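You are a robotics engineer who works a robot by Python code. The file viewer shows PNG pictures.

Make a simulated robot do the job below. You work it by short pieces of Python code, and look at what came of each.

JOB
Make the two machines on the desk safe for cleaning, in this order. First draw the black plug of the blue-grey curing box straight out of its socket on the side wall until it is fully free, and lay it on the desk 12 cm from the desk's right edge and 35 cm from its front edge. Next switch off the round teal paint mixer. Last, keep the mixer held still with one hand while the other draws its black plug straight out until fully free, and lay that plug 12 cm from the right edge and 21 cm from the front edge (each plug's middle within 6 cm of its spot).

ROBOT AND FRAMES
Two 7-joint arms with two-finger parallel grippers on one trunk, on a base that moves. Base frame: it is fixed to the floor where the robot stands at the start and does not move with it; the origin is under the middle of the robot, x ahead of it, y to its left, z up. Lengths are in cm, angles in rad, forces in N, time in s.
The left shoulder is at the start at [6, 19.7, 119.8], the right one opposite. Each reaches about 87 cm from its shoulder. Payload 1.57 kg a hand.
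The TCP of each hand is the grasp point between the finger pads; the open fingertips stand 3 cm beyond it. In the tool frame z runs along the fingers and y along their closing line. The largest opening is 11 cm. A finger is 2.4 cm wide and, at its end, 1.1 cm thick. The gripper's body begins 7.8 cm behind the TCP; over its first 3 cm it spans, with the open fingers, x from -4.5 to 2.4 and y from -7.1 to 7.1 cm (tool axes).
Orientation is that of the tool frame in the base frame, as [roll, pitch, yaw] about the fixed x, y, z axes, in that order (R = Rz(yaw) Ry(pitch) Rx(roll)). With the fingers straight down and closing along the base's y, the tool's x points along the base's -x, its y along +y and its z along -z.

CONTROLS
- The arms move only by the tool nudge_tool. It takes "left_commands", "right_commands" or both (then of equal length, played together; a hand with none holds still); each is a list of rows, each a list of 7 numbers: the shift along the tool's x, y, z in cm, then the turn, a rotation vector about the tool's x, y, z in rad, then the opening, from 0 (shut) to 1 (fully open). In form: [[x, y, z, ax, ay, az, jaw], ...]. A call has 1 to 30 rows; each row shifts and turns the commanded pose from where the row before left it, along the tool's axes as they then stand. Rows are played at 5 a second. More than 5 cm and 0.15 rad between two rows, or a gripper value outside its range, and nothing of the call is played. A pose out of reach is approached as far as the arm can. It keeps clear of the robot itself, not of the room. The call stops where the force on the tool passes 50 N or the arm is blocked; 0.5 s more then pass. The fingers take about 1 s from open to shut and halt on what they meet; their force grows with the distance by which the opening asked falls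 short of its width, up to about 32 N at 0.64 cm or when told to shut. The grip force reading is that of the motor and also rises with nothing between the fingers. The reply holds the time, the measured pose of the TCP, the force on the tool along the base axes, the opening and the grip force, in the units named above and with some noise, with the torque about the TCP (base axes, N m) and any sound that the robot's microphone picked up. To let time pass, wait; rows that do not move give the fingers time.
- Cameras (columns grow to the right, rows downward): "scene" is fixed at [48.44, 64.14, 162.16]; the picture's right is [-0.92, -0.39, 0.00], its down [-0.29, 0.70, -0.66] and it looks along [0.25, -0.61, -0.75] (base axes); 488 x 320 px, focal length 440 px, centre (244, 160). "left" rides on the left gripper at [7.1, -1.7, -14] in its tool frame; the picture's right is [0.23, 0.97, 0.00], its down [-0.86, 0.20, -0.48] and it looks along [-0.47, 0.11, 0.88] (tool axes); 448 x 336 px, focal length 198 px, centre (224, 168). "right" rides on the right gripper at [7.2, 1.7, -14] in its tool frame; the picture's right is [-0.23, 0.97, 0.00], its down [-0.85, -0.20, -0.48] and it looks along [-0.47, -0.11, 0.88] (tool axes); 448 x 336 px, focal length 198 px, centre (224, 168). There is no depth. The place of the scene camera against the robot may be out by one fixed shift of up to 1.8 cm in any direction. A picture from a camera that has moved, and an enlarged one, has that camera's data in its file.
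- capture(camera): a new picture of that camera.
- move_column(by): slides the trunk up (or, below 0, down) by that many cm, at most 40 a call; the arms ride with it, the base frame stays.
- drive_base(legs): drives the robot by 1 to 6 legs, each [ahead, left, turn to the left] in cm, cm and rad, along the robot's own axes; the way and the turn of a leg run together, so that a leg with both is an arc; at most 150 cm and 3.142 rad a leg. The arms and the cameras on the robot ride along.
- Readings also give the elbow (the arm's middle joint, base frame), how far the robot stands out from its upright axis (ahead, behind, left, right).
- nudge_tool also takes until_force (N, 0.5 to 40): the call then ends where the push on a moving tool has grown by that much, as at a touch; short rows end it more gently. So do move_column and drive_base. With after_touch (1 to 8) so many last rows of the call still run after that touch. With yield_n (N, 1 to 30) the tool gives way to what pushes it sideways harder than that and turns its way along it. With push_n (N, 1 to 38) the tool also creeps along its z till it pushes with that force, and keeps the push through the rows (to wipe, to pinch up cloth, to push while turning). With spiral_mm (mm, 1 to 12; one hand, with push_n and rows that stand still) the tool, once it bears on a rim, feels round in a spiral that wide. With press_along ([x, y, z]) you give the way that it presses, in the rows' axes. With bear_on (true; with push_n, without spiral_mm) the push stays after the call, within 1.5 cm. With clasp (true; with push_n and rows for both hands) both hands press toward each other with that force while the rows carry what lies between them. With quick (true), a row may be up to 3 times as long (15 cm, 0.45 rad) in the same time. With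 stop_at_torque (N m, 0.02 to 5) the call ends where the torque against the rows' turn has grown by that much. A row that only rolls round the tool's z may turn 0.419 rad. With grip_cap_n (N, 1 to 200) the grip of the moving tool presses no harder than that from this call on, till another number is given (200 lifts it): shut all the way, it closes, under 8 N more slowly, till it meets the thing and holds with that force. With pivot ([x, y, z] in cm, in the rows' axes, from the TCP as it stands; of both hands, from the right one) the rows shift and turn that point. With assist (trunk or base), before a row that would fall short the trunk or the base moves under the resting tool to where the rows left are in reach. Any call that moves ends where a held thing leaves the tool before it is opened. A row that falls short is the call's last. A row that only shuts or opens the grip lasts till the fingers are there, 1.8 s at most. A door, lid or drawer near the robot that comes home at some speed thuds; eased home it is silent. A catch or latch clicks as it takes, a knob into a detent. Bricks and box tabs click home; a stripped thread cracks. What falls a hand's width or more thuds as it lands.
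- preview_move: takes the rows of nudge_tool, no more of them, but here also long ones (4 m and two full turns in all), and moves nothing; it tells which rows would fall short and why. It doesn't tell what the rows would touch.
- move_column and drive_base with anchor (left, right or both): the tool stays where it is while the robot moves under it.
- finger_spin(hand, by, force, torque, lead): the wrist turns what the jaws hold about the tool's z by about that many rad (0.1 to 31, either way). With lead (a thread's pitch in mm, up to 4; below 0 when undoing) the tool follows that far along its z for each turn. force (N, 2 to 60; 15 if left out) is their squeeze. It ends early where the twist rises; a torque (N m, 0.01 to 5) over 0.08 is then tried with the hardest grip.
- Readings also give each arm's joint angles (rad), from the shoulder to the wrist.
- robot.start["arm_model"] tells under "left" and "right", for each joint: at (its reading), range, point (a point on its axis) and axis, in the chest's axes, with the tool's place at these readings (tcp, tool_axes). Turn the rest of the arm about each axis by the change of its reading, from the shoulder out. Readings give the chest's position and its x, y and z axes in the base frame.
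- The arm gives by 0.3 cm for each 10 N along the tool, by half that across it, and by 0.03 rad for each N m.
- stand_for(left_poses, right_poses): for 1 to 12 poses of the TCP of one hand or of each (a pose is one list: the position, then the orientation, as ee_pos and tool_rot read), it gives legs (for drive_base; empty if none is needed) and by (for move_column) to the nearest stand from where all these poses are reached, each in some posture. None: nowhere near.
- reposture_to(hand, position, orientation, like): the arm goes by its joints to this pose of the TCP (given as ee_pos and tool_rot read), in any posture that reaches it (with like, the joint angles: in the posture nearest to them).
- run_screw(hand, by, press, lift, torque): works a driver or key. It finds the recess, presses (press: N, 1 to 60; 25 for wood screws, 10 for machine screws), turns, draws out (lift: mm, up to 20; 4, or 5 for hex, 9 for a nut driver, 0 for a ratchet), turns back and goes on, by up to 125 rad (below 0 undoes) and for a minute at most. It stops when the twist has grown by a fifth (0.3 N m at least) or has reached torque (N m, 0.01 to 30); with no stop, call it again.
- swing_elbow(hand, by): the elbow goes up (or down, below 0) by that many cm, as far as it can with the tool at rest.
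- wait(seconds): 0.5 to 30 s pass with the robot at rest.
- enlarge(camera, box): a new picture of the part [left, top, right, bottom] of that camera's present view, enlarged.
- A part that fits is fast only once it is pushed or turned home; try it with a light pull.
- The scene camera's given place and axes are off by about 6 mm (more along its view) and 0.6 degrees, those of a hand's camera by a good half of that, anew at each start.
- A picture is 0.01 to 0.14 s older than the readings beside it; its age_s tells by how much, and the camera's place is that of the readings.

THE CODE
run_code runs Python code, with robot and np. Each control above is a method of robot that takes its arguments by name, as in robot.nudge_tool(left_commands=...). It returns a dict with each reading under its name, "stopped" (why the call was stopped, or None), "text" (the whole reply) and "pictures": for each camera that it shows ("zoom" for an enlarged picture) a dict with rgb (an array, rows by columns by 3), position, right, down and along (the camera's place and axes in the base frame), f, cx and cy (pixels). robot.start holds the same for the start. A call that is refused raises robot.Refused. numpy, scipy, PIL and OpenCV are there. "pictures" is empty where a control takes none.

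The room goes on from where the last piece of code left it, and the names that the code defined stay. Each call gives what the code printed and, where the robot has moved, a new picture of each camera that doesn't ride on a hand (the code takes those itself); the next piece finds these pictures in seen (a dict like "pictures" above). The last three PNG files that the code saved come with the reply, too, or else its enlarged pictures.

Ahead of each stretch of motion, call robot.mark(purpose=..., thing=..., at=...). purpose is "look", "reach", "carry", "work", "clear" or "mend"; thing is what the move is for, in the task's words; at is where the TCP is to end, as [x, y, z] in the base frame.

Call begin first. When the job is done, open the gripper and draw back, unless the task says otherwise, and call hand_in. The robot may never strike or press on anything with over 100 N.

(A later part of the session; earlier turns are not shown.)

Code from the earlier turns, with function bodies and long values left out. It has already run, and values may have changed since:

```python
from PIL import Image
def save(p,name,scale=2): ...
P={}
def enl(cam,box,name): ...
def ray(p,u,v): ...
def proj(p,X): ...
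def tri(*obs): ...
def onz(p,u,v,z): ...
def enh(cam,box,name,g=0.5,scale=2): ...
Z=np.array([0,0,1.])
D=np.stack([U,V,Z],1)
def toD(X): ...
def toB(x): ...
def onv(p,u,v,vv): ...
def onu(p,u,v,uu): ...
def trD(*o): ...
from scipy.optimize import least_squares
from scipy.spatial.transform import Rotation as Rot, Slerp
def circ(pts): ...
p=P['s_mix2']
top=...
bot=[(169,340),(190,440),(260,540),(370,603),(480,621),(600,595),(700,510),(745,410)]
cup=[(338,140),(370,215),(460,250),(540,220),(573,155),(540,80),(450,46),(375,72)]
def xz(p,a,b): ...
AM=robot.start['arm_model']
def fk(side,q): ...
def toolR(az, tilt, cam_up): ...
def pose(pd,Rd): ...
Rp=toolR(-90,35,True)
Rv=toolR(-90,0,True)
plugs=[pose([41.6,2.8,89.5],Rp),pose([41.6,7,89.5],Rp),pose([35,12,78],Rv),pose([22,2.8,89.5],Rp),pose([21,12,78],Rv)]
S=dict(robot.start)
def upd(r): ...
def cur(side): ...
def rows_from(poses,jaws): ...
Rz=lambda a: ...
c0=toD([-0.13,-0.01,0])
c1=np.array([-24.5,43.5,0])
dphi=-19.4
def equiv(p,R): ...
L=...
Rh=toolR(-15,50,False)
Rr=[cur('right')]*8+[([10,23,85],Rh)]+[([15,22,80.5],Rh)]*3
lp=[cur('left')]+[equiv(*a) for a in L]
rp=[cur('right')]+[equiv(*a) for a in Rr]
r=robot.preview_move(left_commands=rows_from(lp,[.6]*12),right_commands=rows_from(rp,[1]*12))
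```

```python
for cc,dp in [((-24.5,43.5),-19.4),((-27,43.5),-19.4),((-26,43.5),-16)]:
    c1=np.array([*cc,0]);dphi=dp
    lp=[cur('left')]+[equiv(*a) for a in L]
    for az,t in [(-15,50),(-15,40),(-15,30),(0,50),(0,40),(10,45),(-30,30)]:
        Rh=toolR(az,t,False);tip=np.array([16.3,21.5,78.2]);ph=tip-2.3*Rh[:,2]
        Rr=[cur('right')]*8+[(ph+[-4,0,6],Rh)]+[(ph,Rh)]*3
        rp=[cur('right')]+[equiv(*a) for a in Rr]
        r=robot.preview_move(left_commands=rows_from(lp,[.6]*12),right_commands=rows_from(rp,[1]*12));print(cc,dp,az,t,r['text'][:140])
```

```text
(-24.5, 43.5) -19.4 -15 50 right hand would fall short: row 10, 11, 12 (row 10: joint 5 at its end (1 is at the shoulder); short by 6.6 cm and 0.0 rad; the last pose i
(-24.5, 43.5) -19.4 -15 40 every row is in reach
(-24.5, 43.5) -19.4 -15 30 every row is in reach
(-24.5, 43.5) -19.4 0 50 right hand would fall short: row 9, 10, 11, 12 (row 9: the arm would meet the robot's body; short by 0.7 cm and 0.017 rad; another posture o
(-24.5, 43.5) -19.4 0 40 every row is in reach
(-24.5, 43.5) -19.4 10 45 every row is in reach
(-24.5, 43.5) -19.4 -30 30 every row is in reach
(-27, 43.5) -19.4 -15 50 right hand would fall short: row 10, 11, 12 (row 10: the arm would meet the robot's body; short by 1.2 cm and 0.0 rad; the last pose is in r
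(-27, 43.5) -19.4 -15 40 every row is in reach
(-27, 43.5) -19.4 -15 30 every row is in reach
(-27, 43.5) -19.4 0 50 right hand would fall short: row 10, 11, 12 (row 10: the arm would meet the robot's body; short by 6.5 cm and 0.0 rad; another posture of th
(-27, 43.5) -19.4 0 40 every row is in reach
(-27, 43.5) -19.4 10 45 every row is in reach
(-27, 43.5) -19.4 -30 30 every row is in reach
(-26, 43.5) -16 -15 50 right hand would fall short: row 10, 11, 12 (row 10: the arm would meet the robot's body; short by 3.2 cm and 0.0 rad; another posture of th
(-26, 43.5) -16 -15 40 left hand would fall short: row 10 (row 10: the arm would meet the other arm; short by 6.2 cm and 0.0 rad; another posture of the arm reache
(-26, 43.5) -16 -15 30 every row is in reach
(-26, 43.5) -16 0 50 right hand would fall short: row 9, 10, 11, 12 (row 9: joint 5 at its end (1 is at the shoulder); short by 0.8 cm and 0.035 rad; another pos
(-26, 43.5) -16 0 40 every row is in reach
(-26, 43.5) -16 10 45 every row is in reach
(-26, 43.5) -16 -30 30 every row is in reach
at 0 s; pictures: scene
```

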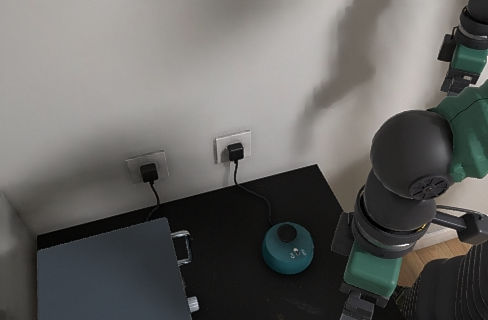

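```python
c1=np.array([-25.5,43.5,0]);dphi=-19.4
d=(toB(c1)-np.array([-0.13,-0.01,0]))[:2];t=np.radians(dphi)
M=np.array([[np.sin(t),-(1-np.cos(t))],[1-np.cos(t),np.sin(t)]])/t
leg=[*np.linalg.solve(M,d),t];print(d,leg)
endL=toB(c1)+Rz(dphi)@np.array(S['left_ee_pos'])
robot.mark(purpose='reach',thing='black plug of the curing box',at=[float(a) for a in endL])
r=upd(robot.drive_base(legs=[[float(a) for a in leg]],anchor='right'));print(r['text'])
print(toD([*S['robot x, y, heading'][:2],0]),cur('left'),cur('right'))
def cap(c,name,g=0.7,scale=2):
    p=robot.capture(camera=c)['pictures'][c];P[name]=p
    a=(255*(np.asarray(p['rgb'])/255.)**g).astype(np.uint8)
    im=Image.fromarray(a); im.resize((im.width*scale,im.height*scale),Image.LANCZOS).save(name+'.png');return p
cap('left','l1');cap('right','r1')
```

```text
[12.46  4.64] [np.float64(11.55449511587475), np.float64(6.708534063577779), np.float64(-0.3385938748868999)]
clock: 3.4
left_ee_pos: [66.25, 24.63, 110.75]
left_tool_rot: [-3.141, -0.002, 2.799]
left_ft_force: [-0.3, -0.7, 0.2]
left_moment: [-0.02, -0.02, -0.01]
left_opening: 11.0
left_grip_force: 0.0
left_joint angles: [0.424, 0.316, 0.002, 1.801, 0.0, 1.025, -0.422]
left_elbow: [38.04, 22.39, 148.32]
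right_ee_pos: [37.21, -8.45, 107.79]
right_tool_rot: [-3.139, 0.0, 3.135]
right_ft_force: [-0.6, 1.2, 0.1]
right_moment: [0.0, 0.05, 0.0]
right_opening: 10.98
right_grip_force: 0.1
right_joint angles: [-0.391, -0.056, 0.23, 2.396, 0.016, 0.799, 0.276]
right_elbow: [13.56, -14.98, 151.27]
trunk travel left (down, up): [-69.3, 29.7]
robot x, y, heading: [12.52, 4.81, -0.339]
stands out: [48.9, 30.7, 43.9, 29.5]
chest position: [12.83, 4.73, 119.78]
chest axes: [[0.9422, -0.3351, -0.0011], [0.3351, 0.9422, -0.0014], [0.0015, 0.0009, 1.0]]
[-25.24  43.51   0.  ] (array([ 28.45,  23.59, 110.75]), array([[-0.5 ,  0.87, -0.  ],
       [ 0.87,  0.5 ,  0.  ],
       [ 0.  , -0.  , -1.  ]])) (array([-15.12,  17.37, 107.79]), array([[-0.75,  0.66, -0.  ],
       [ 0.66,  0.75, -0.  ],
       [ 0.  , -0.  , -1.  ]]))
at 3 s; pictures: scene, l1.png, r1.png
```

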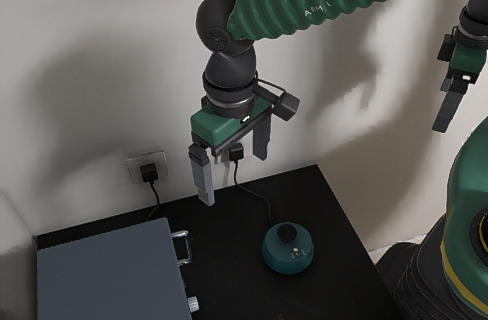

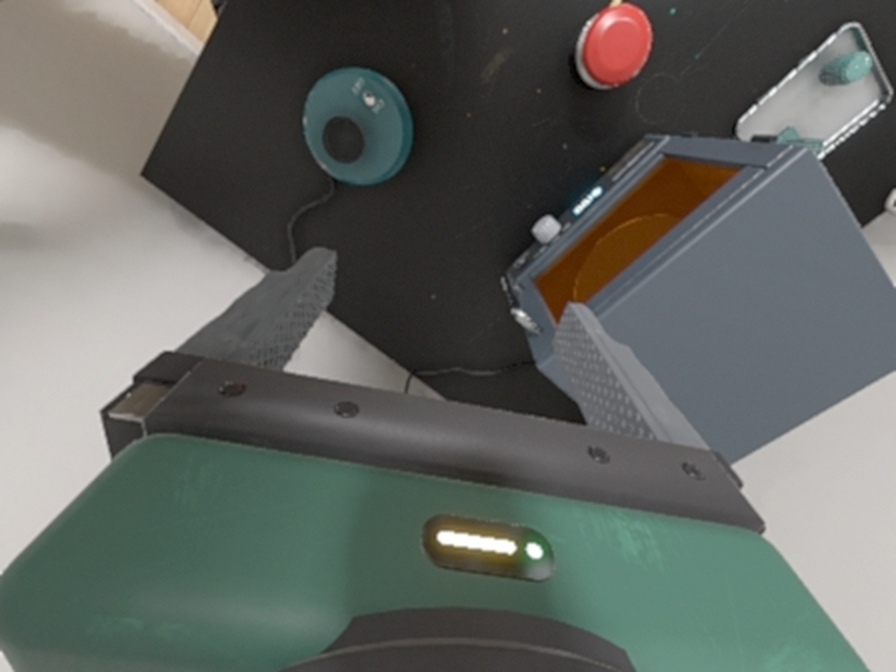

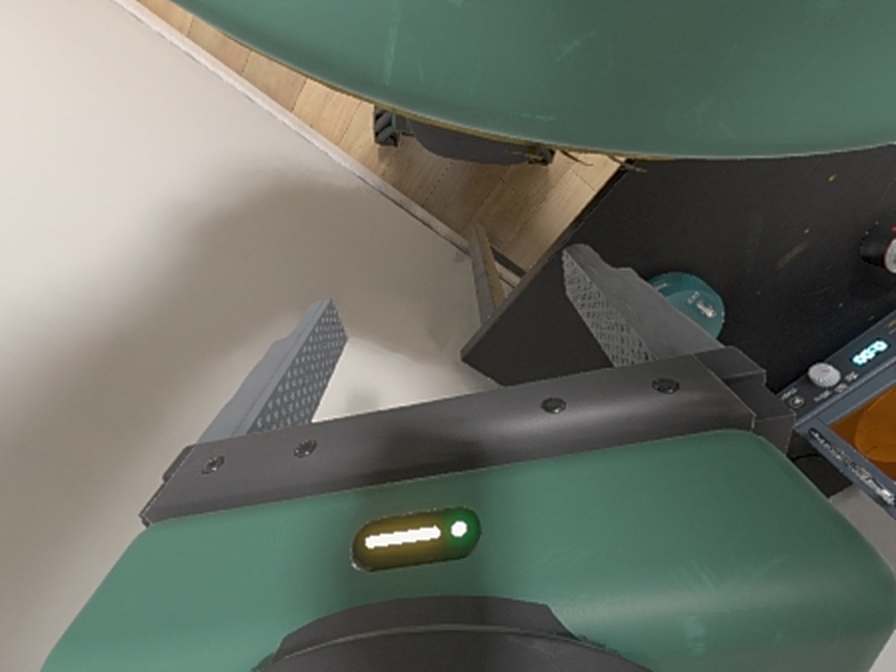

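```python
enh('left',[138,28,222,98],'l1_mix',0.7)
enh('scene',[170,80,310,215],'s1_hand',0.6)
enh('left',[170,38,200,62],'l1_tog',0.8)
print('corner',trD((P['l1'],141/2,174/2),(P['l_a'],52.5,74.5),(P['r_a'],84,226)))
print('box top left front',trD((P['l1'],805/2,147/2),(P['l1'],805/2,147/2+1)) if 0 else onu(P['l1'],805/2,147/2,40.5), onu(P['l1'],590/2,305/2,40.5))
print('box bottom right front',toD(onz(P['l1'],503/2,272/2,74.5)),'left',toD(onz(P['l1'],647/2,135/2,74.5)))
print('cord1',[toD(onz(P['l1'],a/2,b/2,74.3)) for a,b in [(420,372),(455,369),(490,373),(530,363)]])
print('cord2',[toD(onz(P['l1'],a/2,b/2,74.3)) for a,b in [(332,182),(325,198),(300,210),(290,230)]])
```

```text
corner (array([ 0.11, -0.39, 73.3 ]), array([0.05, 0.25, 0.24]))
box top left front [40.5  43.01 97.45] [40.5  27.23 95.53]
box bottom right front [40.63 21.05 74.5 ] left [40.71 43.23 74.5 ]
cord1 [array([43.07,  1.51, 74.3 ]), array([46.58,  5.52, 74.3 ]), array([50.98,  8.63, 74.3 ]), array([54.08, 13.97, 74.3 ])]
cord2 [array([17.56, 14.83, 74.3 ]), array([18.  , 12.74, 74.3 ]), array([16.55,  9.46, 74.3 ]), array([16.98,  6.51, 74.3 ])]
at 3 s; pictures: l1_mix.png, s1_hand.png, l1_tog.png
```

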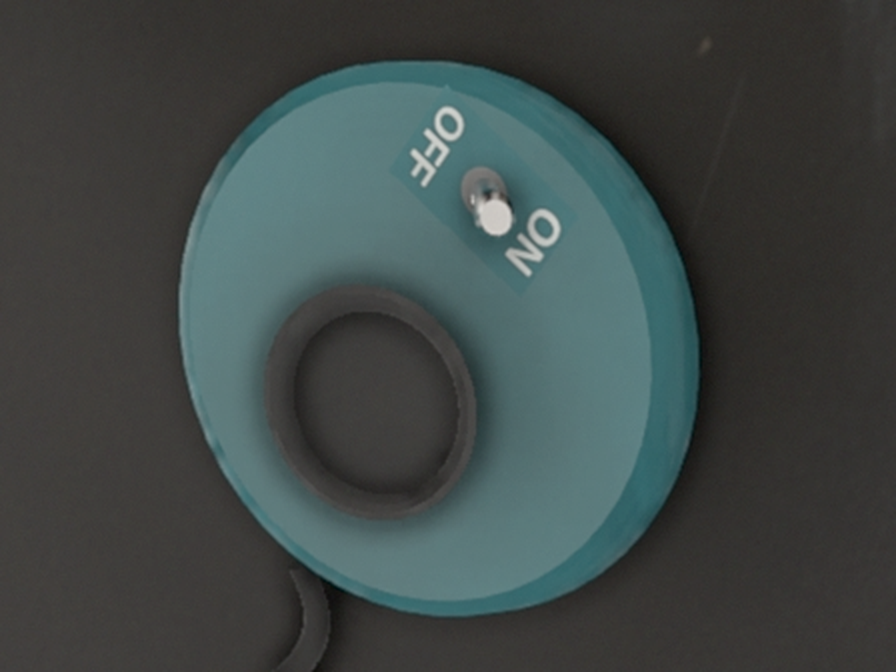

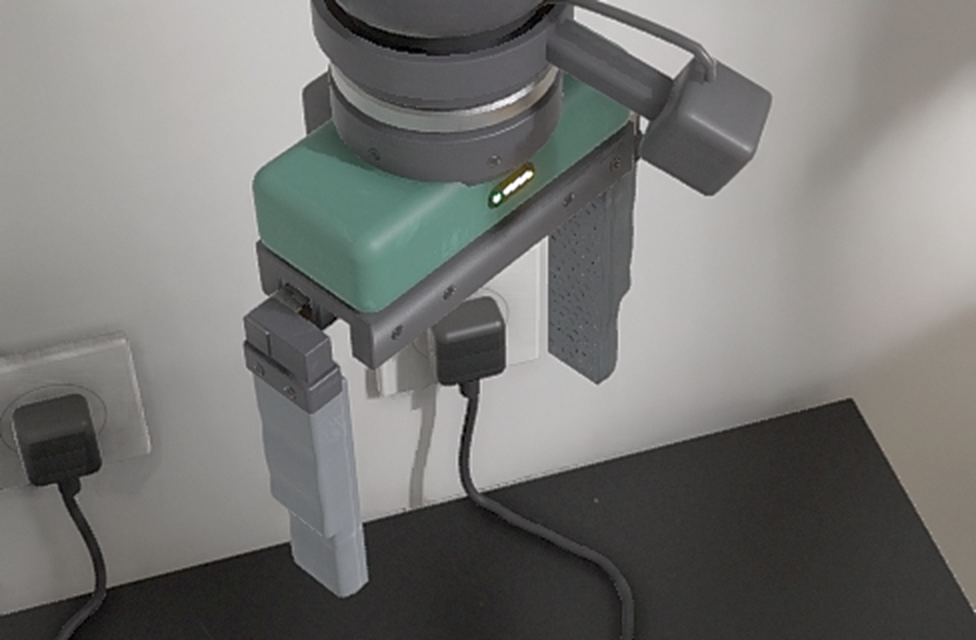

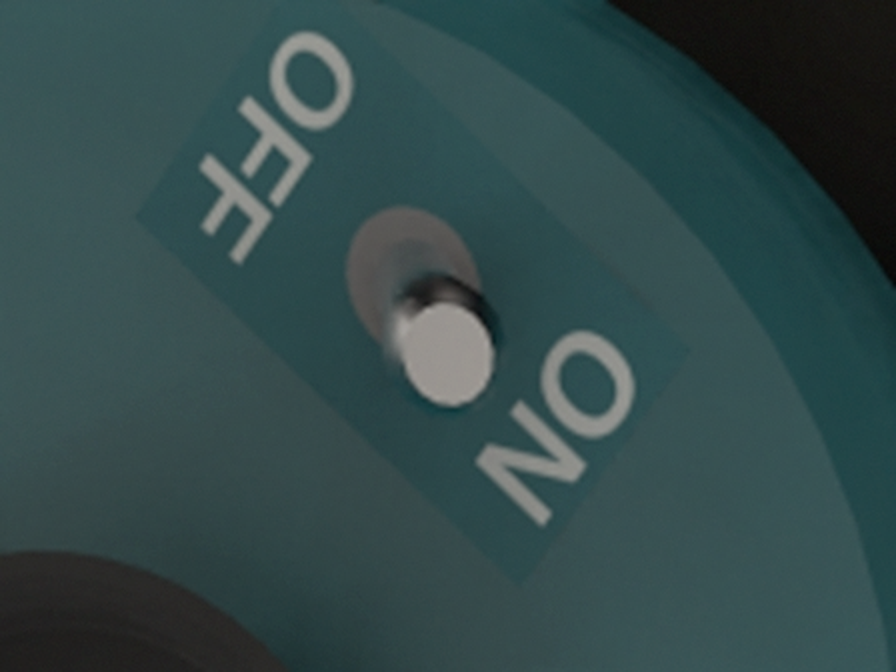

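```python
from scipy.interpolate import CubicSpline, PchipInterpolator
import itertools
def boxpts(x,y,z,n=4): return np.array(list(itertools.product(np.linspace(*x,n),np.linspace(*y,n),np.linspace(*z,n))))
def handpts(side,op):
    s=-1 if side=='left' else 1;h=op/2
    ring=np.array([[r*np.cos(a),r*np.sin(a),z] for z,r in[(-14,4),(-18,4.5),(-24,5),(-27,4)] for a in np.linspace(0,2*np.pi,12,endpoint=False)])
    return {'fing':np.vstack([boxpts((-1.2,1.2),(h,h+1.6),(-7.8,3)),boxpts((-1.2,1.2),(-h-1.6,-h),(-7.8,3))]),
     'body':boxpts((-4.5,2.4),(-7.1,7.1),(-12.5,-7.8),6),'cam':boxpts((5.5,10.2),(s*1.7-2.3,s*1.7+2.3),(-18,-13)),
     'rear':boxpts((-6.5,-3),(-2.7,2.7),(-19,-13)),'wrist':ring}
def boxd(X,lo,hi): return np.linalg.norm(np.maximum(np.maximum(np.array(lo)-X,X-np.array(hi)),0),axis=1).min()
WALL=-1.3
def clear(side,poses,jaws):
    res={}
    for (p,R),j in zip(poses,jaws):
        for k,v in handpts(side,j*11).items():
            X=v@R.T+p
            for n,dd in [('wall',(X[:,1]-WALL).min()),('box',min(boxd(X,(40.3,20.7,73),(63,43.3,98.5)),boxd(X,(37,21.4,83),(41,23,94.6))))]:
                if n not in res or dd<res[n][0]:res[n]=(round(float(dd),1),k)
    return res
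def ease(n,a=0.25):
    t=np.linspace(0,1,n+1);v=1/(1-a)
    return np.where(t<a,v*t*t/(2*a),np.where(t>1-a,1-v*(1-t)**2/(2*a),v*(t-a/2)))
def bez(pts,s):
    pts=[np.array(p,float) for p in pts]
    while len(pts)>1: pts=[a*(1-s)+b*s for a,b in zip(pts[:-1],pts[1:])]
    return pts[0]
def slerp(R0,R1,s): return R0@Rot.from_rotvec(Rot.from_matrix(R0.T@R1).as_rotvec()*s).as_matrix()
def path(side,ctrl,R1,j0,j1,n,rs=(0,1),js=(0,1),a=0.25,start=None):
    p0,R0=start if start is not None else cur(side);ss=ease(n,a)
    f=lambda s,w:float(np.clip((s-w[0])/(w[1]-w[0]),0,1))
    poses=[(bez([p0]+list(ctrl),s),slerp(R0,R1,f(s,rs))) for s in ss]
    jaws=[j0+(j1-j0)*f(s,js) for s in ss[1:]]
    rows=rows_from(poses,jaws);A=np.array(rows)
    print(side,'max step',np.linalg.norm(A[:,:3],axis=1).max().round(2),np.linalg.norm(A[:,3:6],axis=1).max().round(3),clear(side,poses[1:],jaws))
    return rows,poses
def show(r,sides=('left',)):
    upd(r);print('stopped:',r['stopped'],'| clock',r.get('clock'))
    for s in sides:
        p,R=cur(s);print(s,'pos',p,'z',R[:,2],'y',R[:,1],'F',D.T@np.array(S[s+'_ft_force']),'M',D.T@np.array(S[s+'_moment']),'open',S[s+'_opening'],'grip',S[s+'_grip_force'],'q',S[s+'_joint angles'])
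    std=('clock','left_','right_','trunk travel','robot x','stands out','chest')
    for l in r['text'].split('\n'):
        if not l.startswith(std) or 'mean' in l: print('  >',l)
rows,poses=path('left',[[33,17,109],[41.5,11,102],[41.5,7.0,95.6]],Rp,1,0.6,26,a=0.2)
print(robot.preview_move(left_commands=rows)['text'])
print('toggle base',trD((P['l1_tog'],413/2,282/2),(P['l_a'],285,108),(P['r_box'],290/2,21/2),(P['s_mix2'],580/2,385/2)))
print('toggle tip',trD((P['l1_tog'],449/2,353/2),(P['r_box'],333/2,50/2),(P['s_mix2'],552/2,338/2)))
```

```text
left max step 1.39 0.127 {'wall': (5.6, 'fing'), 'box': (4.1, 'rear')}
every row is in reach
toggle base (array([15.93, 25.1 , 79.04]), array([0.13, 0.4 , 0.3 , 0.43]))
toggle tip (array([16.49, 25.1 , 81.06]), array([0.32, 0.33, 0.37]))
at 3 s; pictures: scene
```

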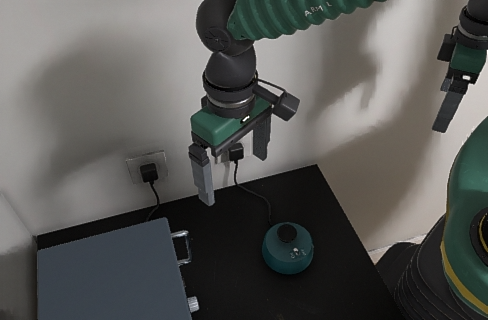

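```python
t0=np.array(robot.start['left_ee_pos'])
for z in [124,126,127,128,130]:
    print(z-t0[2],onz(P['s_base'],262/2,108/2,z)-t0,onz(P['s_base'],203/2,295/2,z)-t0)
# scene-camera check on the left fingertips
p,R=cur('left')
for x,y in [(1.2,5.5),(-1.2,5.5),(1.2,6.6),(-1.2,6.6),(1.2,-5.5),(-1.2,-5.5),(1.2,-6.6)]:
    print(x,y,2*proj(P['s1_hand'],toB(p+R@[x,y,3])))
print('cam',2*proj(P['s1_hand'],toB(p+R@[7.1,-1.7,-14])))
```

```text
13.269999999999996 [ 5.05 -0.57 13.27] [ 5.02  4.26 13.27]
15.269999999999996 [ 5.02  0.9  15.27] [ 4.99  5.47 15.27]
16.269999999999996 [ 5.01  1.64 16.27] [ 4.98  6.08 16.27]
17.269999999999996 [ 5.    2.37 17.27] [ 4.97  6.69 17.27]
19.269999999999996 [ 4.97  3.84 19.27] [ 4.94  7.91 19.27]
1.2 5.5 [381.15 592.14]
-1.2 5.5 [328.22 551.17]
1.2 6.6 [356.65 613.32]
-1.2 6.6 [303.69 571.69]
1.2 -5.5 [606.03 397.71]
-1.2 -5.5 [553.7 362.6]
1.2 -6.6 [626.69 379.85]
cam [705.46 170.6 ]
at 3 s; pictures: none, as the robot has not moved
```

```python
def handpts(side,op):
    s=-1 if side=='left' else 1;h=op/2
    ring=np.array([[r*np.cos(a),r*np.sin(a),z] for z,r in[(-14,3.5),(-18,4),(-24,4.5),(-27,4)] for a in np.linspace(0,2*np.pi,12,endpoint=False)])
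    Rc=np.array([[-0.23*s,0.97,0],[-0.86,-0.2*s,-0.48],[-0.47,-0.11*s,0.88]])
    return {'fing':np.vstack([boxpts((-1.2,1.2),(h,h+1.6),(-7.8,3)),boxpts((-1.2,1.2),(-h-1.6,-h),(-7.8,3))]),
     'body':boxpts((-4.5,2.4),(-7.1,7.1),(-12.5,-7.8),6),'cam':boxpts((-1.4,1.4),(-1.4,1.4),(-2.8,0.2))@Rc+[7.15,1.7*s,-14],
     'rear':boxpts((-5.3,-3),(-2.7,2.7),(-18,-12)),'wrist':ring}
Rp=toolR(-90,30,True)
print(clear('left',[(np.array([41.5,2.2,89]),Rp),(np.array([41.5,6,89]),Rp)],[.3,.3]))
pre=np.array([41.4,5.6,95.0])
rows,poses=path('left',[[33,17,109],[41.4,9.5,102],pre],Rp,1,0.6,25,a=0.2)
robot.mark(purpose='reach',thing='black plug of the curing box',at=[float(a) for a in toB(pre)])
show(robot.nudge_tool(left_commands=rows))
cap('left','l2');enh('left',[150,70,310,190],'l2z',0.6)
```

```text
{'wall': (1.0, 'fing'), 'box': (2.7, 'rear')}
left max step 1.52 0.132 {'wall': (4.4, 'fing'), 'box': (5.4, 'fing')}
stopped: None | clock 9.3
left pos [41.11  5.86 95.15] z [ 0.01 -0.5  -0.87] y [-1.   -0.   -0.01] F [ 0.46 -0.39 -0.6 ] M [ 0.03 -0.01 -0.01] open 6.63 grip 0.0 q [0.37, 1.037, -0.183, 1.211, 0.887, 0.78, 1.562]
  > left joints allow a turn about the tool's z of: [5.585, -1.571]
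at 9 s; pictures: scene, l2.png, l2z.png
```

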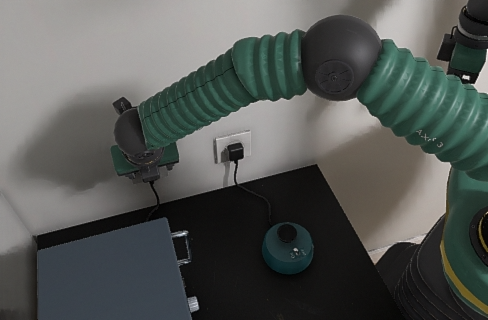

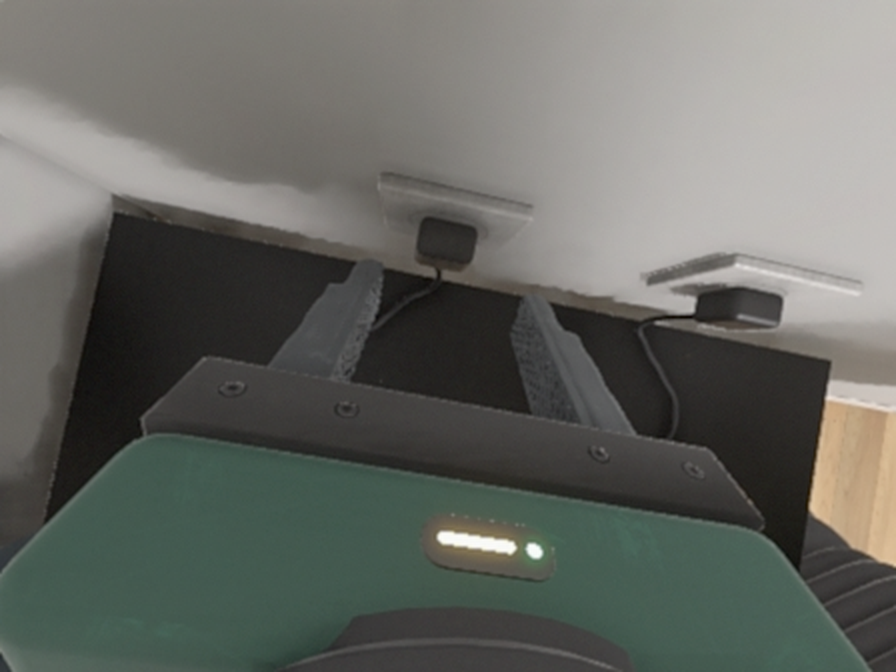

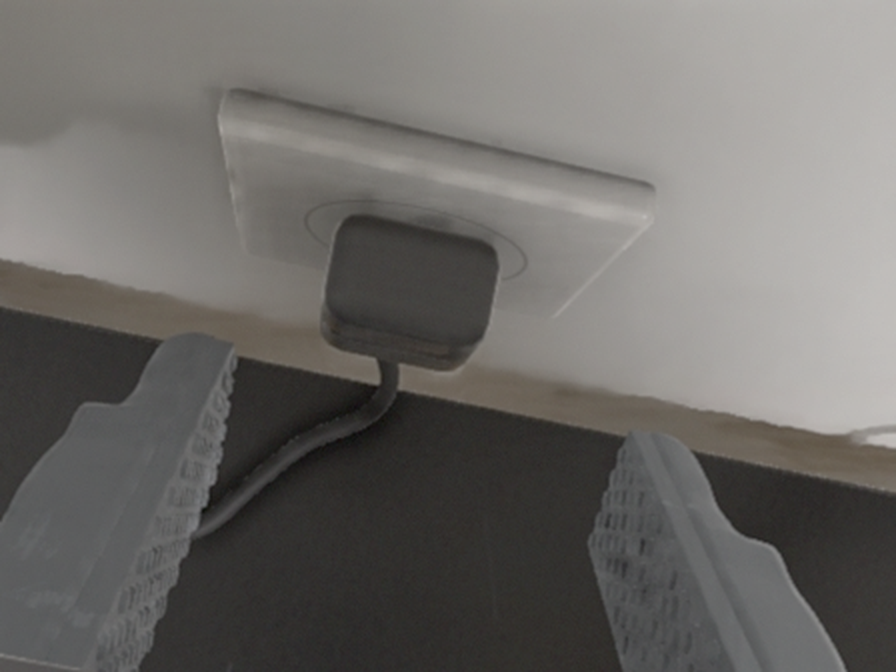

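```python
enh('left',[310,105,440,185],'l2z2',0.6)
p=P['l2z']
print('cam',toD(p['position']))
for n,a,b in [('top back',(221,135),(207,222)),('top front',(648,218),(645,117)),('bot back',(245,252),(292,497)),('bot front',(553,317),(705,397)),('circle c',(415,240),(467,317))]:
    print(n,trD((p,a[0]/2,a[1]/2),(P['s_p1'],b[0]/2,b[1]/2)))
print('sock2 top front',trD((P['l2'],861/2,290/2),(P['l_p2'],236/2,405/2)),trD((P['l2'],861/2,290/2),(P['s_p2'],665/2,114/2)))
for zt in [90.5,91,91.5,92]:
    print(zt,[toD(onz(p,a/2,b/2,z)) for a,b,z in [(218,125,zt),(656,205,zt),(243,250,zt-8),(555,316,zt-8)]])
    print('   plug',[toD(onz(p,a/2,b/2,zt-2.5)) for a,b in [(328,265),(496,300),(425,225),(398,335)]])
pp,R=cur('left')
for x,y in [(1.2,3.3),(-1.2,3.3),(1.2,-3.3),(-1.2,-3.3)]:
    print(x,y,2*proj(p,toB(pp+R@[x,y,3])))
print('desk corner',trD((P['l2'],830/2,361/2),(P['l1'],141/2,174/2),(P['l_a'],52.5,74.5),(P['r_a'],84,226)))
print('edge',[toD(onz(P['l2'],a/2,b/2,73.7)) for a,b in [(113,211),(830,361)]])
```

```text
cam [ 42.55   6.66 110.63]
top back (array([45.3 , -0.02, 92.4 ]), array([0.25, 0.25]))
top front (array([37.7 , -0.41, 92.13]), array([0.05, 0.05]))
bot back (array([45.34, -0.44, 84.03]), array([0.23, 0.23]))
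bot front (array([37.56, -0.52, 83.99]), array([0.06, 0.06]))
circle c (array([41.5 , -0.36, 88.04]), array([0.09, 0.09]))
sock2 top front (array([18.17, -1.02, 90.77]), array([0.3, 0.3])) (array([17.74, -1.37, 90.95]), array([0.2, 0.2]))
90.5 [array([45.41, -0.83, 90.5 ]), array([37.22, -1.28, 90.5 ]), array([45.31, -0.86, 82.5 ]), array([37.18, -0.98, 82.5 ])]
   plug [array([43.04,  0.52, 88.  ]), array([39.51,  0.46, 88.  ]), array([41.26, -0.73, 88.  ]), array([41.36,  1.62, 88.  ])]
91 [array([45.33, -0.65, 91.  ]), array([37.35, -1.08, 91.  ]), array([45.26, -0.73, 83.  ]), array([37.27, -0.85, 83.  ])]
   plug [array([43.03,  0.66, 88.5 ]), array([39.58,  0.6 , 88.5 ]), array([41.29, -0.57, 88.5 ]), array([41.39,  1.73, 88.5 ])]
91.5 [array([45.26, -0.46, 91.5 ]), array([37.49, -0.89, 91.5 ]), array([45.22, -0.6 , 83.5 ]), array([37.37, -0.71, 83.5 ])]
   plug [array([43.02,  0.8 , 89.  ]), array([39.64,  0.73, 89.  ]), array([41.32, -0.41, 89.  ]), array([41.41,  1.84, 89.  ])]
92 [array([45.19, -0.28, 92.  ]), array([37.62, -0.69, 92.  ]), array([45.17, -0.46, 84.  ]), array([37.46, -0.57, 84.  ])]
   plug [array([43.01,  0.93, 89.5 ]), array([39.71,  0.87, 89.5 ]), array([41.34, -0.24, 89.5 ]), array([41.44,  1.95, 89.5 ])]
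1.2 3.3 [620.81 419.38]
-1.2 3.3 [577.42 546.31]
1.2 -3.3 [216.04 330.76]
-1.2 -3.3 [195.51 468.08]
desk corner (array([ 0.06,  0.12, 74.16]), array([0.5 , 0.36, 0.4 , 0.44]))
edge [array([69.2 ,  0.49, 73.7 ]), array([-1.26,  0.01, 73.7 ])]
at 9 s; pictures: l2z2.png
```

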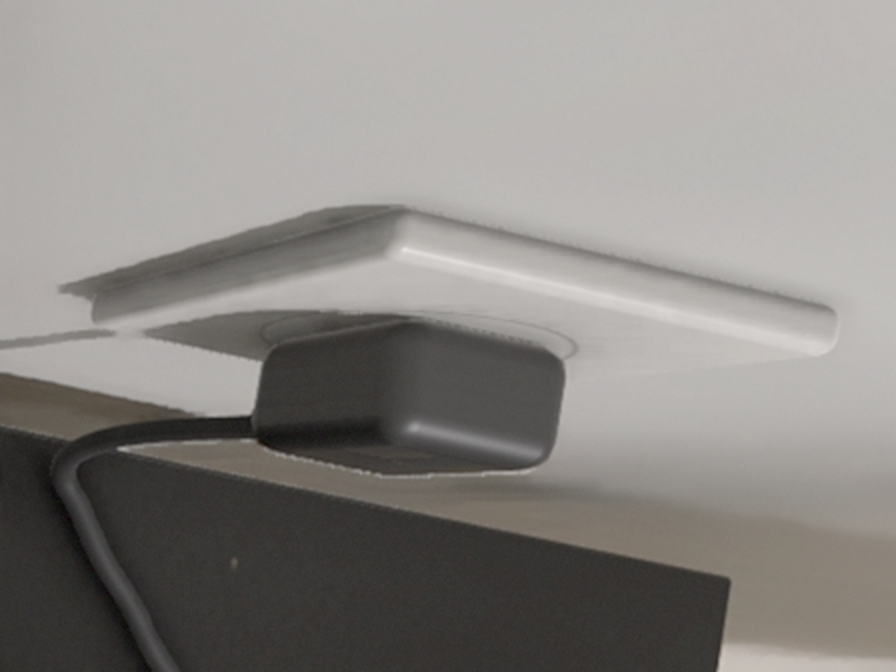

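```python
def camof(n): return 'scene' if n[0]=='s' else ('left' if n[0]=='l' else 'right')
def corr(p,c):
    A=np.stack([p['right'],p['down'],p['along']],1);A2=A@Rot.from_rotvec(c[3:]).as_matrix()
    q=dict(p);q['position']=p['position']+A@c[:3];q['right'],q['down'],q['along']=A2.T;return q
OBS=[ # picture, point, px, py (1x), sigma in px
('s_corner','corner',231.5,95.5),('l_a','corner',52.5,74.5),('r_a','corner',84,226),('l1','corner',70.5,87),('l2z2','corner',365.5,289),
('s_box','back',85.5,126),('l2','back',56.5,105.5),
('l1_tog','tb',206.5,141),('l_a','tb',285,108),('r_box','tb',145,10.5),('s_mix2','tb',290,192.5),
('l1_tog','tt',224.5,176.5),('r_box','tt',166.5,25),('s_mix2','tt',276,169),
('l2z','s1tb',112,67),('l2z','s1tf',323,109),('l2z','s1bb',123,126),('l2z','s1bf',276,158),
('s_p1','s1tb',105.5,112),('s_p1','s1tf',322,60),('s_p1','s1bb',147,247),('s_p1','s1bf',351,197.5),
('l2z2','s2tb',201.5,127),('l2z2','s2tf',412,176.5),('l2z2','s2bb',54,164),
('l_p2','s2tf',118,202.5),('l_p2','s2bf',286,78.5),
('s_p2','s2tf',332.5,58),('s_p2','s2bf',333.5,198),('s_p2','s2tb',133.5,106),('s_p2','s2bb',145,244.5)]
names=['cu','cv','dz','yaw','len','tbu','tbv','tbz','ttu','ttv','ttz','s1','s2','sv','sz','hw']
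x0=np.r_[np.zeros(18),[0,0,74,0,70,15.9,25.1,79,16.5,25.1,81,41.5,22,-.7,87.5,3.9]]
def pts(x):
    g=dict(zip(names,x[18:]));Y=Rz(g['yaw']);o=np.array([g['cu'],g['cv'],0]);Q={}
    Q['corner']=o+[0,0,g['dz']];Q['back']=o+Y@[g['len'],0,g['dz']]
    Q['tb']=np.array([g['tbu'],g['tbv'],g['tbz']]);Q['tt']=np.array([g['ttu'],g['ttv'],g['ttz']])
    for s in['s1','s2']:
        Q[s]=o+Y@[g[s],g['sv'],g['sz']]
        for n,a,b in[('tb',1,1),('tf',-1,1),('bb',1,-1),('bf',-1,-1)]:Q[s+n]=Q[s]+Y@[a*g['hw'],0,b*g['hw']]
    return Q
ci={'scene':0,'left':6,'right':12}
pL2=cur('left');pL1=(np.array([28.45,23.59,110.75]),D.T@Rot.from_euler('xyz',[-3.141,-0.002,2.799]).as_matrix())
FIX=[('l2z',toB(pL2[0]+pL2[1]@[0,0,3]),None)]
def res(x):
    Q=pts(x);r=[]
    for n,k,a,b in OBS:
        i=ci[camof(n)];q=corr(P[n],x[i:i+6]);sig=np.hypot(1.0,P[n]['f']*(0.0005 if i==0 else 0.002))
        r+=list((proj(q,toB(Q[k]))-[a,b])/sig)
    q=corr(P['l2z'],x[6:12]);m=np.mean([proj(q,toB(pL2[0]+pL2[1]@[a,b,3])) for a in(1,-1) for b in(3.3,-3.3)],0)
    r+=list((m-np.mean([(630,432),(589,540),(236,345),(215,462)],0)/2)/[1.5,3])
    q=corr(P['s1_hand'],x[0:6])
    for t,o in [([1,5.5,3],(368,579)),([-1,6.6,3],(296,560)),([1,-5.5,3],(598,384)),([-1,-5.5,3],(551,353))]:
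        r+=list((proj(q,toB(pL1[0]+pL1[1]@t))-np.array(o)/2)/2.5)
    r+=list(x[0:3]/0.9)+list(x[3:6]/0.008)
    for i in(6,12):r+=list(x[i:i+3]/0.3)+list(x[i+3:i+6]/0.005)
    return np.array(r)
sol=least_squares(res,x0);X=sol.x;sd=np.sqrt(np.diag(np.linalg.inv(sol.jac.T@sol.jac)))
print('cost',2*sol.cost,len(sol.fun));print(X[:18].reshape(3,6)*[1,1,1,57,57,57])
print({n:(round(float(a),2),round(float(b),2)) for n,a,b in zip(names,X[18:],sd[18:])})
Q=pts(X);print({k:Q[k] for k in['corner','s1','s2','tb','tt']})
def CP(n): i=ci[camof(n)];return corr(P[n],X[i:i+6])
zt=Q['s1'][2]+1.55
print('plug1',[toD(onz(CP('l2z'),a/2,b/2,zt)) for a,b in [(328,265),(496,300),(425,225),(398,338)]])
print('plug2 corner',trD((CP('l2z2'),412/2,428/2),(CP('s_p2'),437/2,345/2)))
for n,ps in [('s_p2',[(420,410),(592,375),(505,335),(505,453)]),('s_p1',[(395,425),(580,388),(475,353),(503,466)])]:
    print(n,[onv(CP(n),a/2,b/2,Q['s1'][1]+2.2) for a,b in ps])
```

```text
cost 31.113771108018728 90
[[ 0.68  0.31  0.8  -0.12 -0.37 -0.15]
 [-0.16 -0.01 -0.17  0.19 -0.26  0.22]
 [ 0.05  0.18 -0.07 -0.14  0.06  0.03]]
{'cu': (-0.19, 0.16), 'cv': (0.11, 0.15), 'dz': (74.43, 0.26), 'yaw': (0.29, 0.16), 'len': (69.4, 0.29), 'tbu': (15.73, 0.09), 'tbv': (25.18, 0.09), 'tbz': (79.3, 0.24), 'ttu': (16.45, 0.09), 'ttv': (25.18, 0.09), 'ttz': (81.31, 0.24), 's1': (41.74, 0.17), 's2': (21.88, 0.12), 'sv': (-1.22, 0.1), 'sz': (86.68, 0.2), 'hw': (3.94, 0.02)}
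{'corner': array([-0.19,  0.11, 74.43]), 's1': array([41.56, -0.9 , 86.68]), 's2': array([21.69, -1.  , 86.68]), 'tb': array([15.73, 25.18, 79.3 ]), 'tt': array([16.45, 25.18, 81.31])}
plug1 [array([43.31,  0.5 , 88.23]), array([39.79,  0.46, 88.23]), array([41.53, -0.74, 88.23]), array([41.63,  1.66, 88.23])]
plug2 corner (array([23.04,  1.21, 88.4 ]), array([0.03, 0.03]))
s_p2 [array([23.46,  1.3 , 86.74]), array([20.02,  1.3 , 86.57]), array([21.74,  1.3 , 88.29]), array([21.8,  1.3, 84.9])]
s_p1 [array([43.23,  1.3 , 86.56]), array([39.84,  1.3 , 86.37]), array([41.52,  1.3 , 88.01]), array([41.54,  1.3 , 84.69])]
at 9 s; pictures: none, as the robot has not moved
```

```python
g1=np.array([41.55,2.05,88.3])
rows,poses=path('left',[[41.55,4.2,92],g1],Rp,0.6,0.55,9)
robot.mark(purpose='reach',thing='black plug of the curing box',at=[float(a) for a in toB(g1)])
show(robot.nudge_tool(left_commands=rows,until_force=6))
enh('left',[150,90,310,210],'l3z',0.6)
```

```text
left max step 1.21 0.001 {'wall': (0.8, 'fing'), 'box': (5.8, 'rear')}
stopped: None | clock 13.0
left pos [41.65  1.86 88.29] z [-0.   -0.5  -0.87] y [-1.    0.    0.01] F [-0.44 -0.67  1.2 ] M [0.05 0.04 0.05] open 6.01 grip 0.0 q [0.342, 1.292, -0.18, 0.929, 0.883, 0.777, 1.653]
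  > left joints allow a turn about the tool's z of: [5.411, -1.396]
at 13 s; pictures: scene, l3z.png
```

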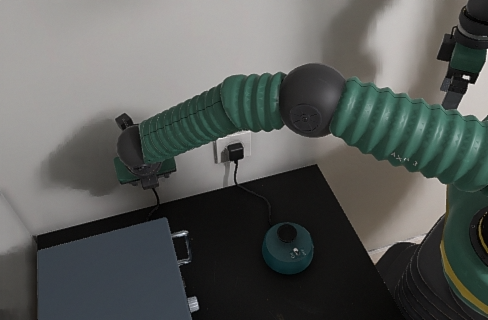

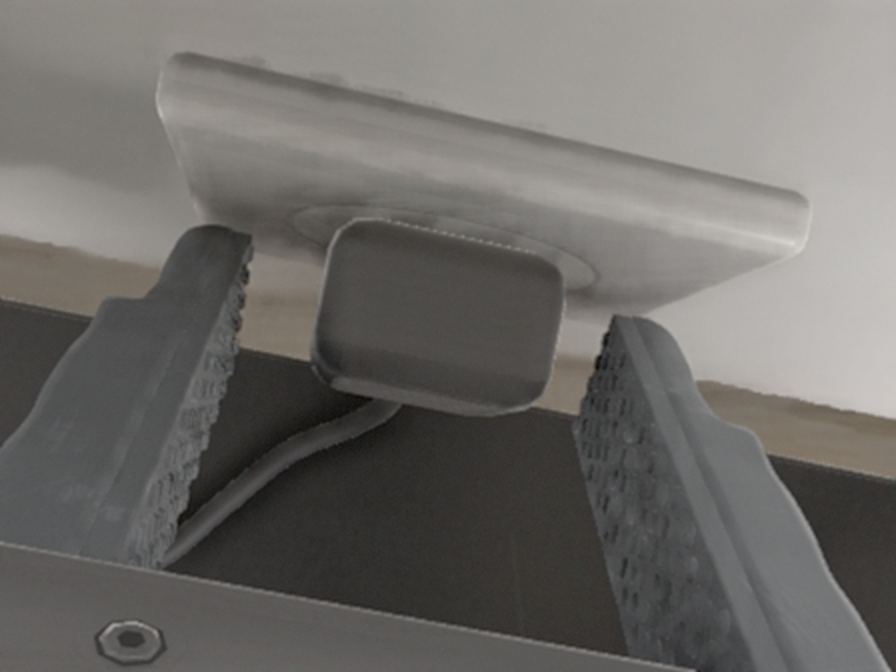

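```python
q=CP('l3z')
print([2*proj(q,toB(Q[k])) for k in['s1tb','s1tf','s1bb','s1bf']])
print('plug1',[toD(onz(q,a/2,b/2,88.15)) for a,b in [(318,300),(561,340),(455,235),(425,398)]])
print(trD((q,163/2,118/2),(CP('l2z'),112,67)),trD((q,797/2,248/2),(CP('l2z'),323,109)))
```

```text
[array([181.16, 133.48]), array([800.74, 272.88]), array([219.29, 252.87]), array([616.21, 337.74])]
plug1 [array([43.51,  0.37, 88.15]), array([39.93,  0.19, 88.15]), array([41.76, -0.98, 88.15]), array([41.73,  1.43, 88.15])]
(array([45.9 , -1.45, 88.88]), array([0.13, 0.13])) (array([37.33, -1.45, 89.63]), array([0.06, 0.06]))
at 13 s; pictures: none, as the robot has not moved
```

```python
p,R=cur('left');OUT=Rz(0.29)@np.array([0,1.,0])
robot.mark(purpose='work',thing='black plug of the curing box',at=[float(a) for a in toB(p+4*OUT)])
show(robot.nudge_tool(left_commands=[[0,0,0,0,0,0,0.0]]))
if 3.0<S['left_opening']<3.9:
    p,R=cur('left')
    rows,poses=path('left',[p+4*OUT],R,0,0,12,a=0.35)
    show(robot.nudge_tool(left_commands=rows))
enh('left',[150,70,310,190],'l4z',0.6);cap('left','l4')
```

```text
stopped: None | clock 13.6
left pos [41.69  1.86 88.29] z [-0.   -0.5  -0.87] y [-1.   -0.    0.01] F [1.27 1.02 0.  ] M [-0.16 -0.13  0.07] open 3.55 grip 32.2 q [0.342, 1.288, -0.18, 0.932, 0.883, 0.775, 1.655]
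  > left_mean force: [0.52, 0.01, -0.1]
  > right_mean force: [-0.23, -0.03, -0.39]
  > left joints allow a turn about the tool's z of: [5.411, -1.396]
left max step 0.51 0.0 {'wall': (0.7, 'fing'), 'box': (2.4, 'rear')}
stopped: None | clock 16.0
left pos [41.74  5.88 88.25] z [-0.01 -0.5  -0.87] y [-1.   -0.    0.01] F [-0.1 -1.5 -0.3] M [-0.04  0.01  0.01] open 3.53 grip 31.9 q [0.41, 1.206, -0.138, 1.105, 0.909, 0.731, 1.515]
  > left joints allow a turn about the tool's z of: [5.411, -1.571]
  > heard: pop
at 16 s; pictures: scene, l4z.png, l4.png
```

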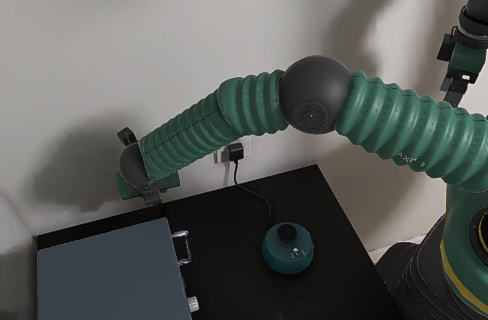

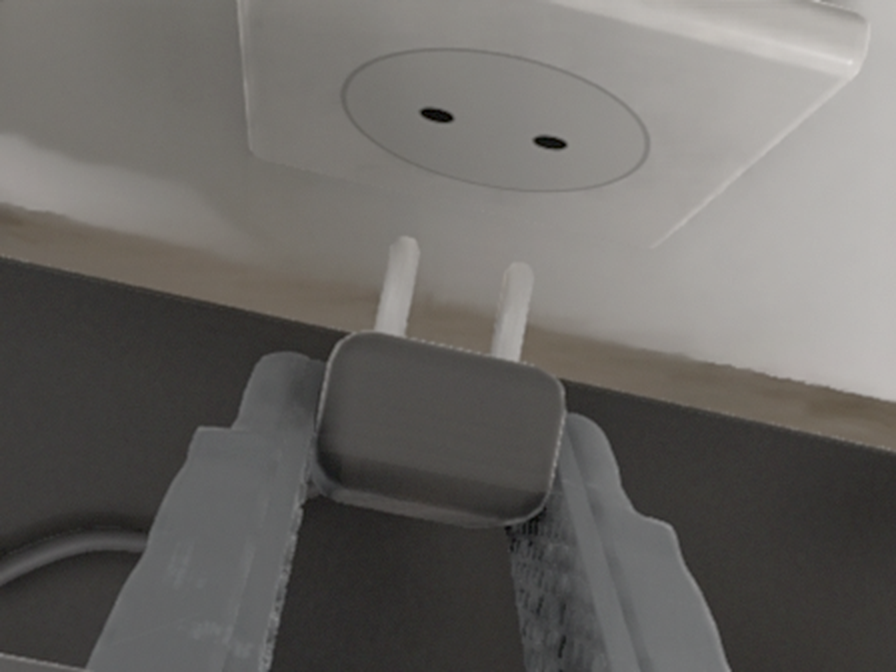

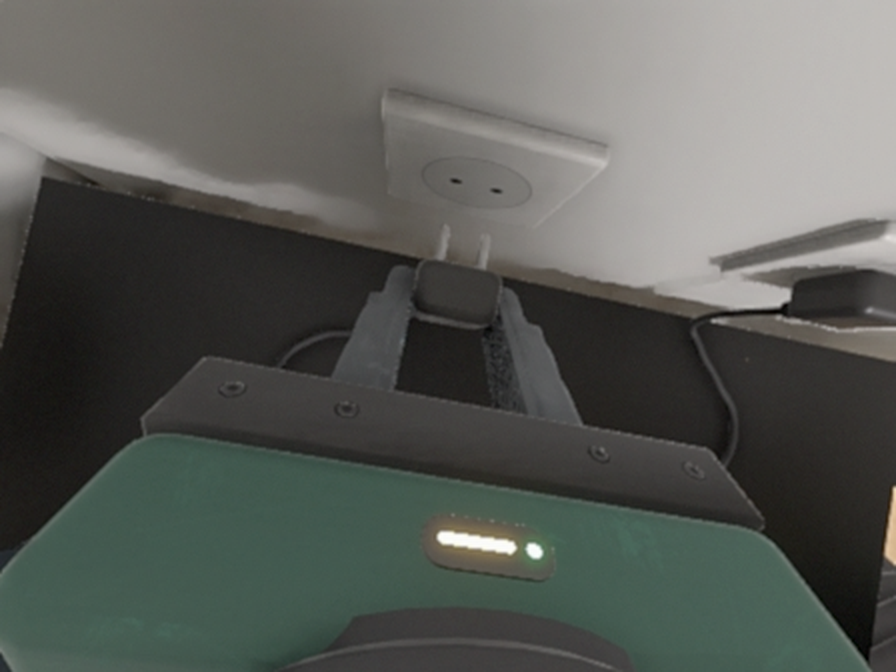

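```python
Rl=toolR(-90,-6,True)
t1=np.array([34.8,12.6,81.0])
rows,poses=path('left',[[38.5,8,88.2],[34.8,12.6,86],t1],Rl,0,0,11)
print(robot.preview_move(left_commands=rows)['text'])
robot.mark(purpose='carry',thing='black plug of the curing box',at=[float(a) for a in toB([34.8,12.6,78.8])])
r=robot.nudge_tool(left_commands=rows);show(r)
if not r['stopped']:
    rows,poses=path('left',[[34.8,12.6,77.6]],Rl,0,0,10,a=0.1)
    show(robot.nudge_tool(left_commands=rows,until_force=3.5))
cap('left','l5');enh('scene',[130,170,250,260],'s5',0.5)
```

```text
left max step 1.66 0.076 {'wall': (2.3, 'cam'), 'box': (2.5, 'rear')}
every row is in reach
stopped: None | clock 18.7
left pos [34.43 12.44 81.6 ] z [ 0.    0.1  -0.99] y [-1.  0. -0.] F [-2.64  0.15  9.7 ] M [0.05 0.04 0.  ] open 3.53 grip 32.1 q [0.014, 1.34, -0.524, 1.105, 0.574, 0.901, 2.054]
  > left joints allow a turn about the tool's z of: [5.76, -1.047]
left max step 0.45 0.0 {'wall': (2.2, 'cam'), 'box': (4.4, 'body')}
stopped: stopped in row 3 (left hand): the force on the tool changed by as much as was asked; the commanded pose now lies on the row's line, as far along as the tool got | clock 19.8
left pos [34.61 12.44 81.65] z [ 0.01  0.1  -0.99] y [-1.    0.   -0.01] F [-0.25 -1.37  6.5 ] M [-0.06 -0.01  0.  ] open 3.53 grip 32.2 q [0.014, 1.339, -0.525, 1.105, 0.572, 0.901, 2.054]
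  > left joints allow a turn about the tool's z of: [5.76, -1.047]
  > stopped in row 3 (left hand): the force on the tool changed by as much as was asked; the commanded pose now lies on the row's line, as far along as the tool got
at 20 s; pictures: scene, l5.png, s5.png
```

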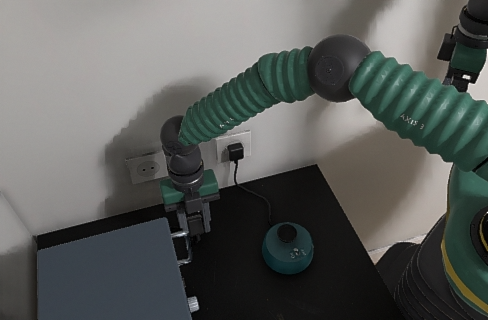

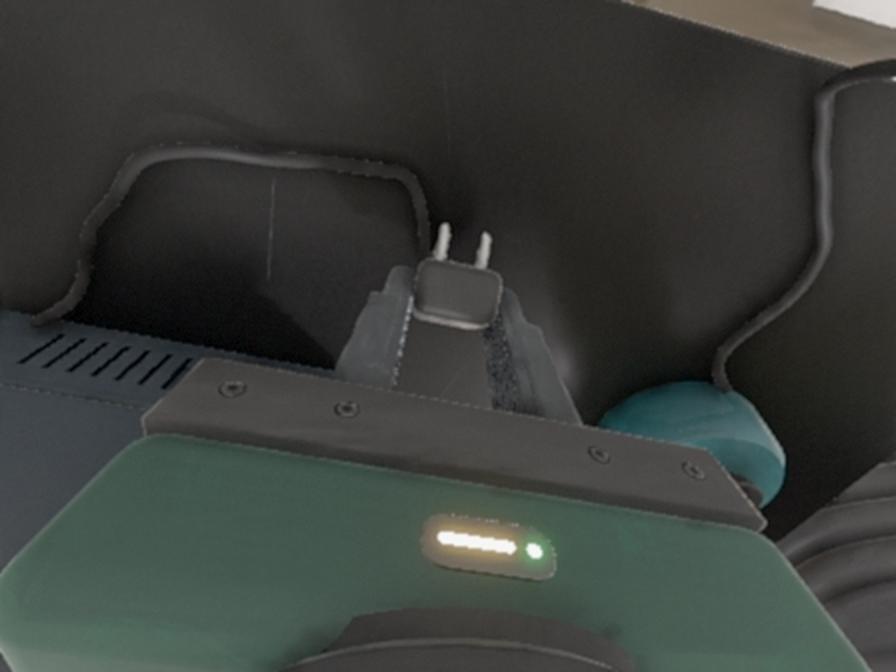

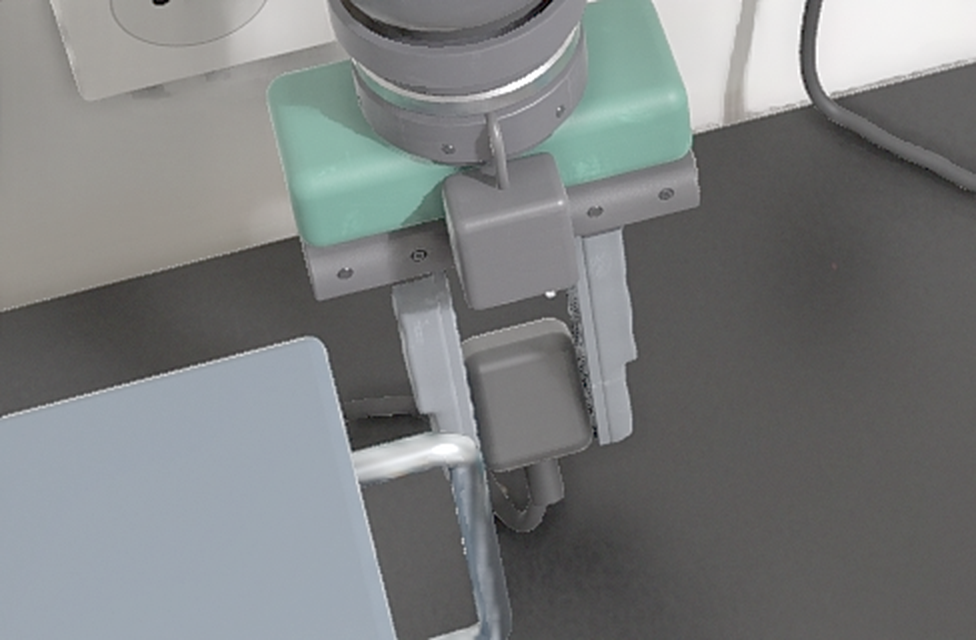

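```python
p0,R0=cur('left');off=np.array([0.59,0,2.19]);pc0=p0+R0@off;print(pc0)
n=13;poses=[(p0,R0)]
for s in ease(n)[1:]:
    az=-90-70*s;t=-6-26*s;R=toolR(az,t,True);g=np.radians(30-t)
    pc=pc0*(1-s)+np.array([34.0,11.8,0])*s;pc[2]=pc0[2]+5.7*(np.cos(g)-np.cos(np.radians(36)))+0.5*min(1,4*s)
    poses.append((pc-R@off,R))
rows=rows_from(poses,[0]*n);A=np.array(rows);print(np.linalg.norm(A[:,3:6],axis=1).max(),clear('left',poses,[.33]*(n+1)),poses[-1][0],pc)
t=robot.preview_move(left_commands=rows)['text'];print(t)
if 'every row' in t:
    robot.mark(purpose='carry',thing='black plug of the curing box',at=[float(a) for a in toB(poses[-1][0])])
    show(robot.nudge_tool(left_commands=rows))
    cap('left','l6');enh('scene',[130,170,250,260],'s6',0.5)
```

```text
[34.62 12.08 79.41]
0.13365945177339095 {'wall': (-0.4, 'cam'), 'box': (4.6, 'body')} [33.38 11.57 80.15] [34.   11.8  77.98]
every row is in reach
stopped: None | clock 22.8
left pos [33.16 11.96 80.3 ] z [ 0.51  0.19 -0.84] y [-0.35  0.94  0.01] F [-3.35  3.93 11.8 ] M [ 0.27 -0.25  0.17] open 3.53 grip 31.9 q [-0.374, 1.382, -0.637, 1.401, 0.122, 0.447, 1.517]
  > left joints allow a turn about the tool's z of: [5.236, -1.047]
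at 23 s; pictures: scene, l6.png, s6.png
```

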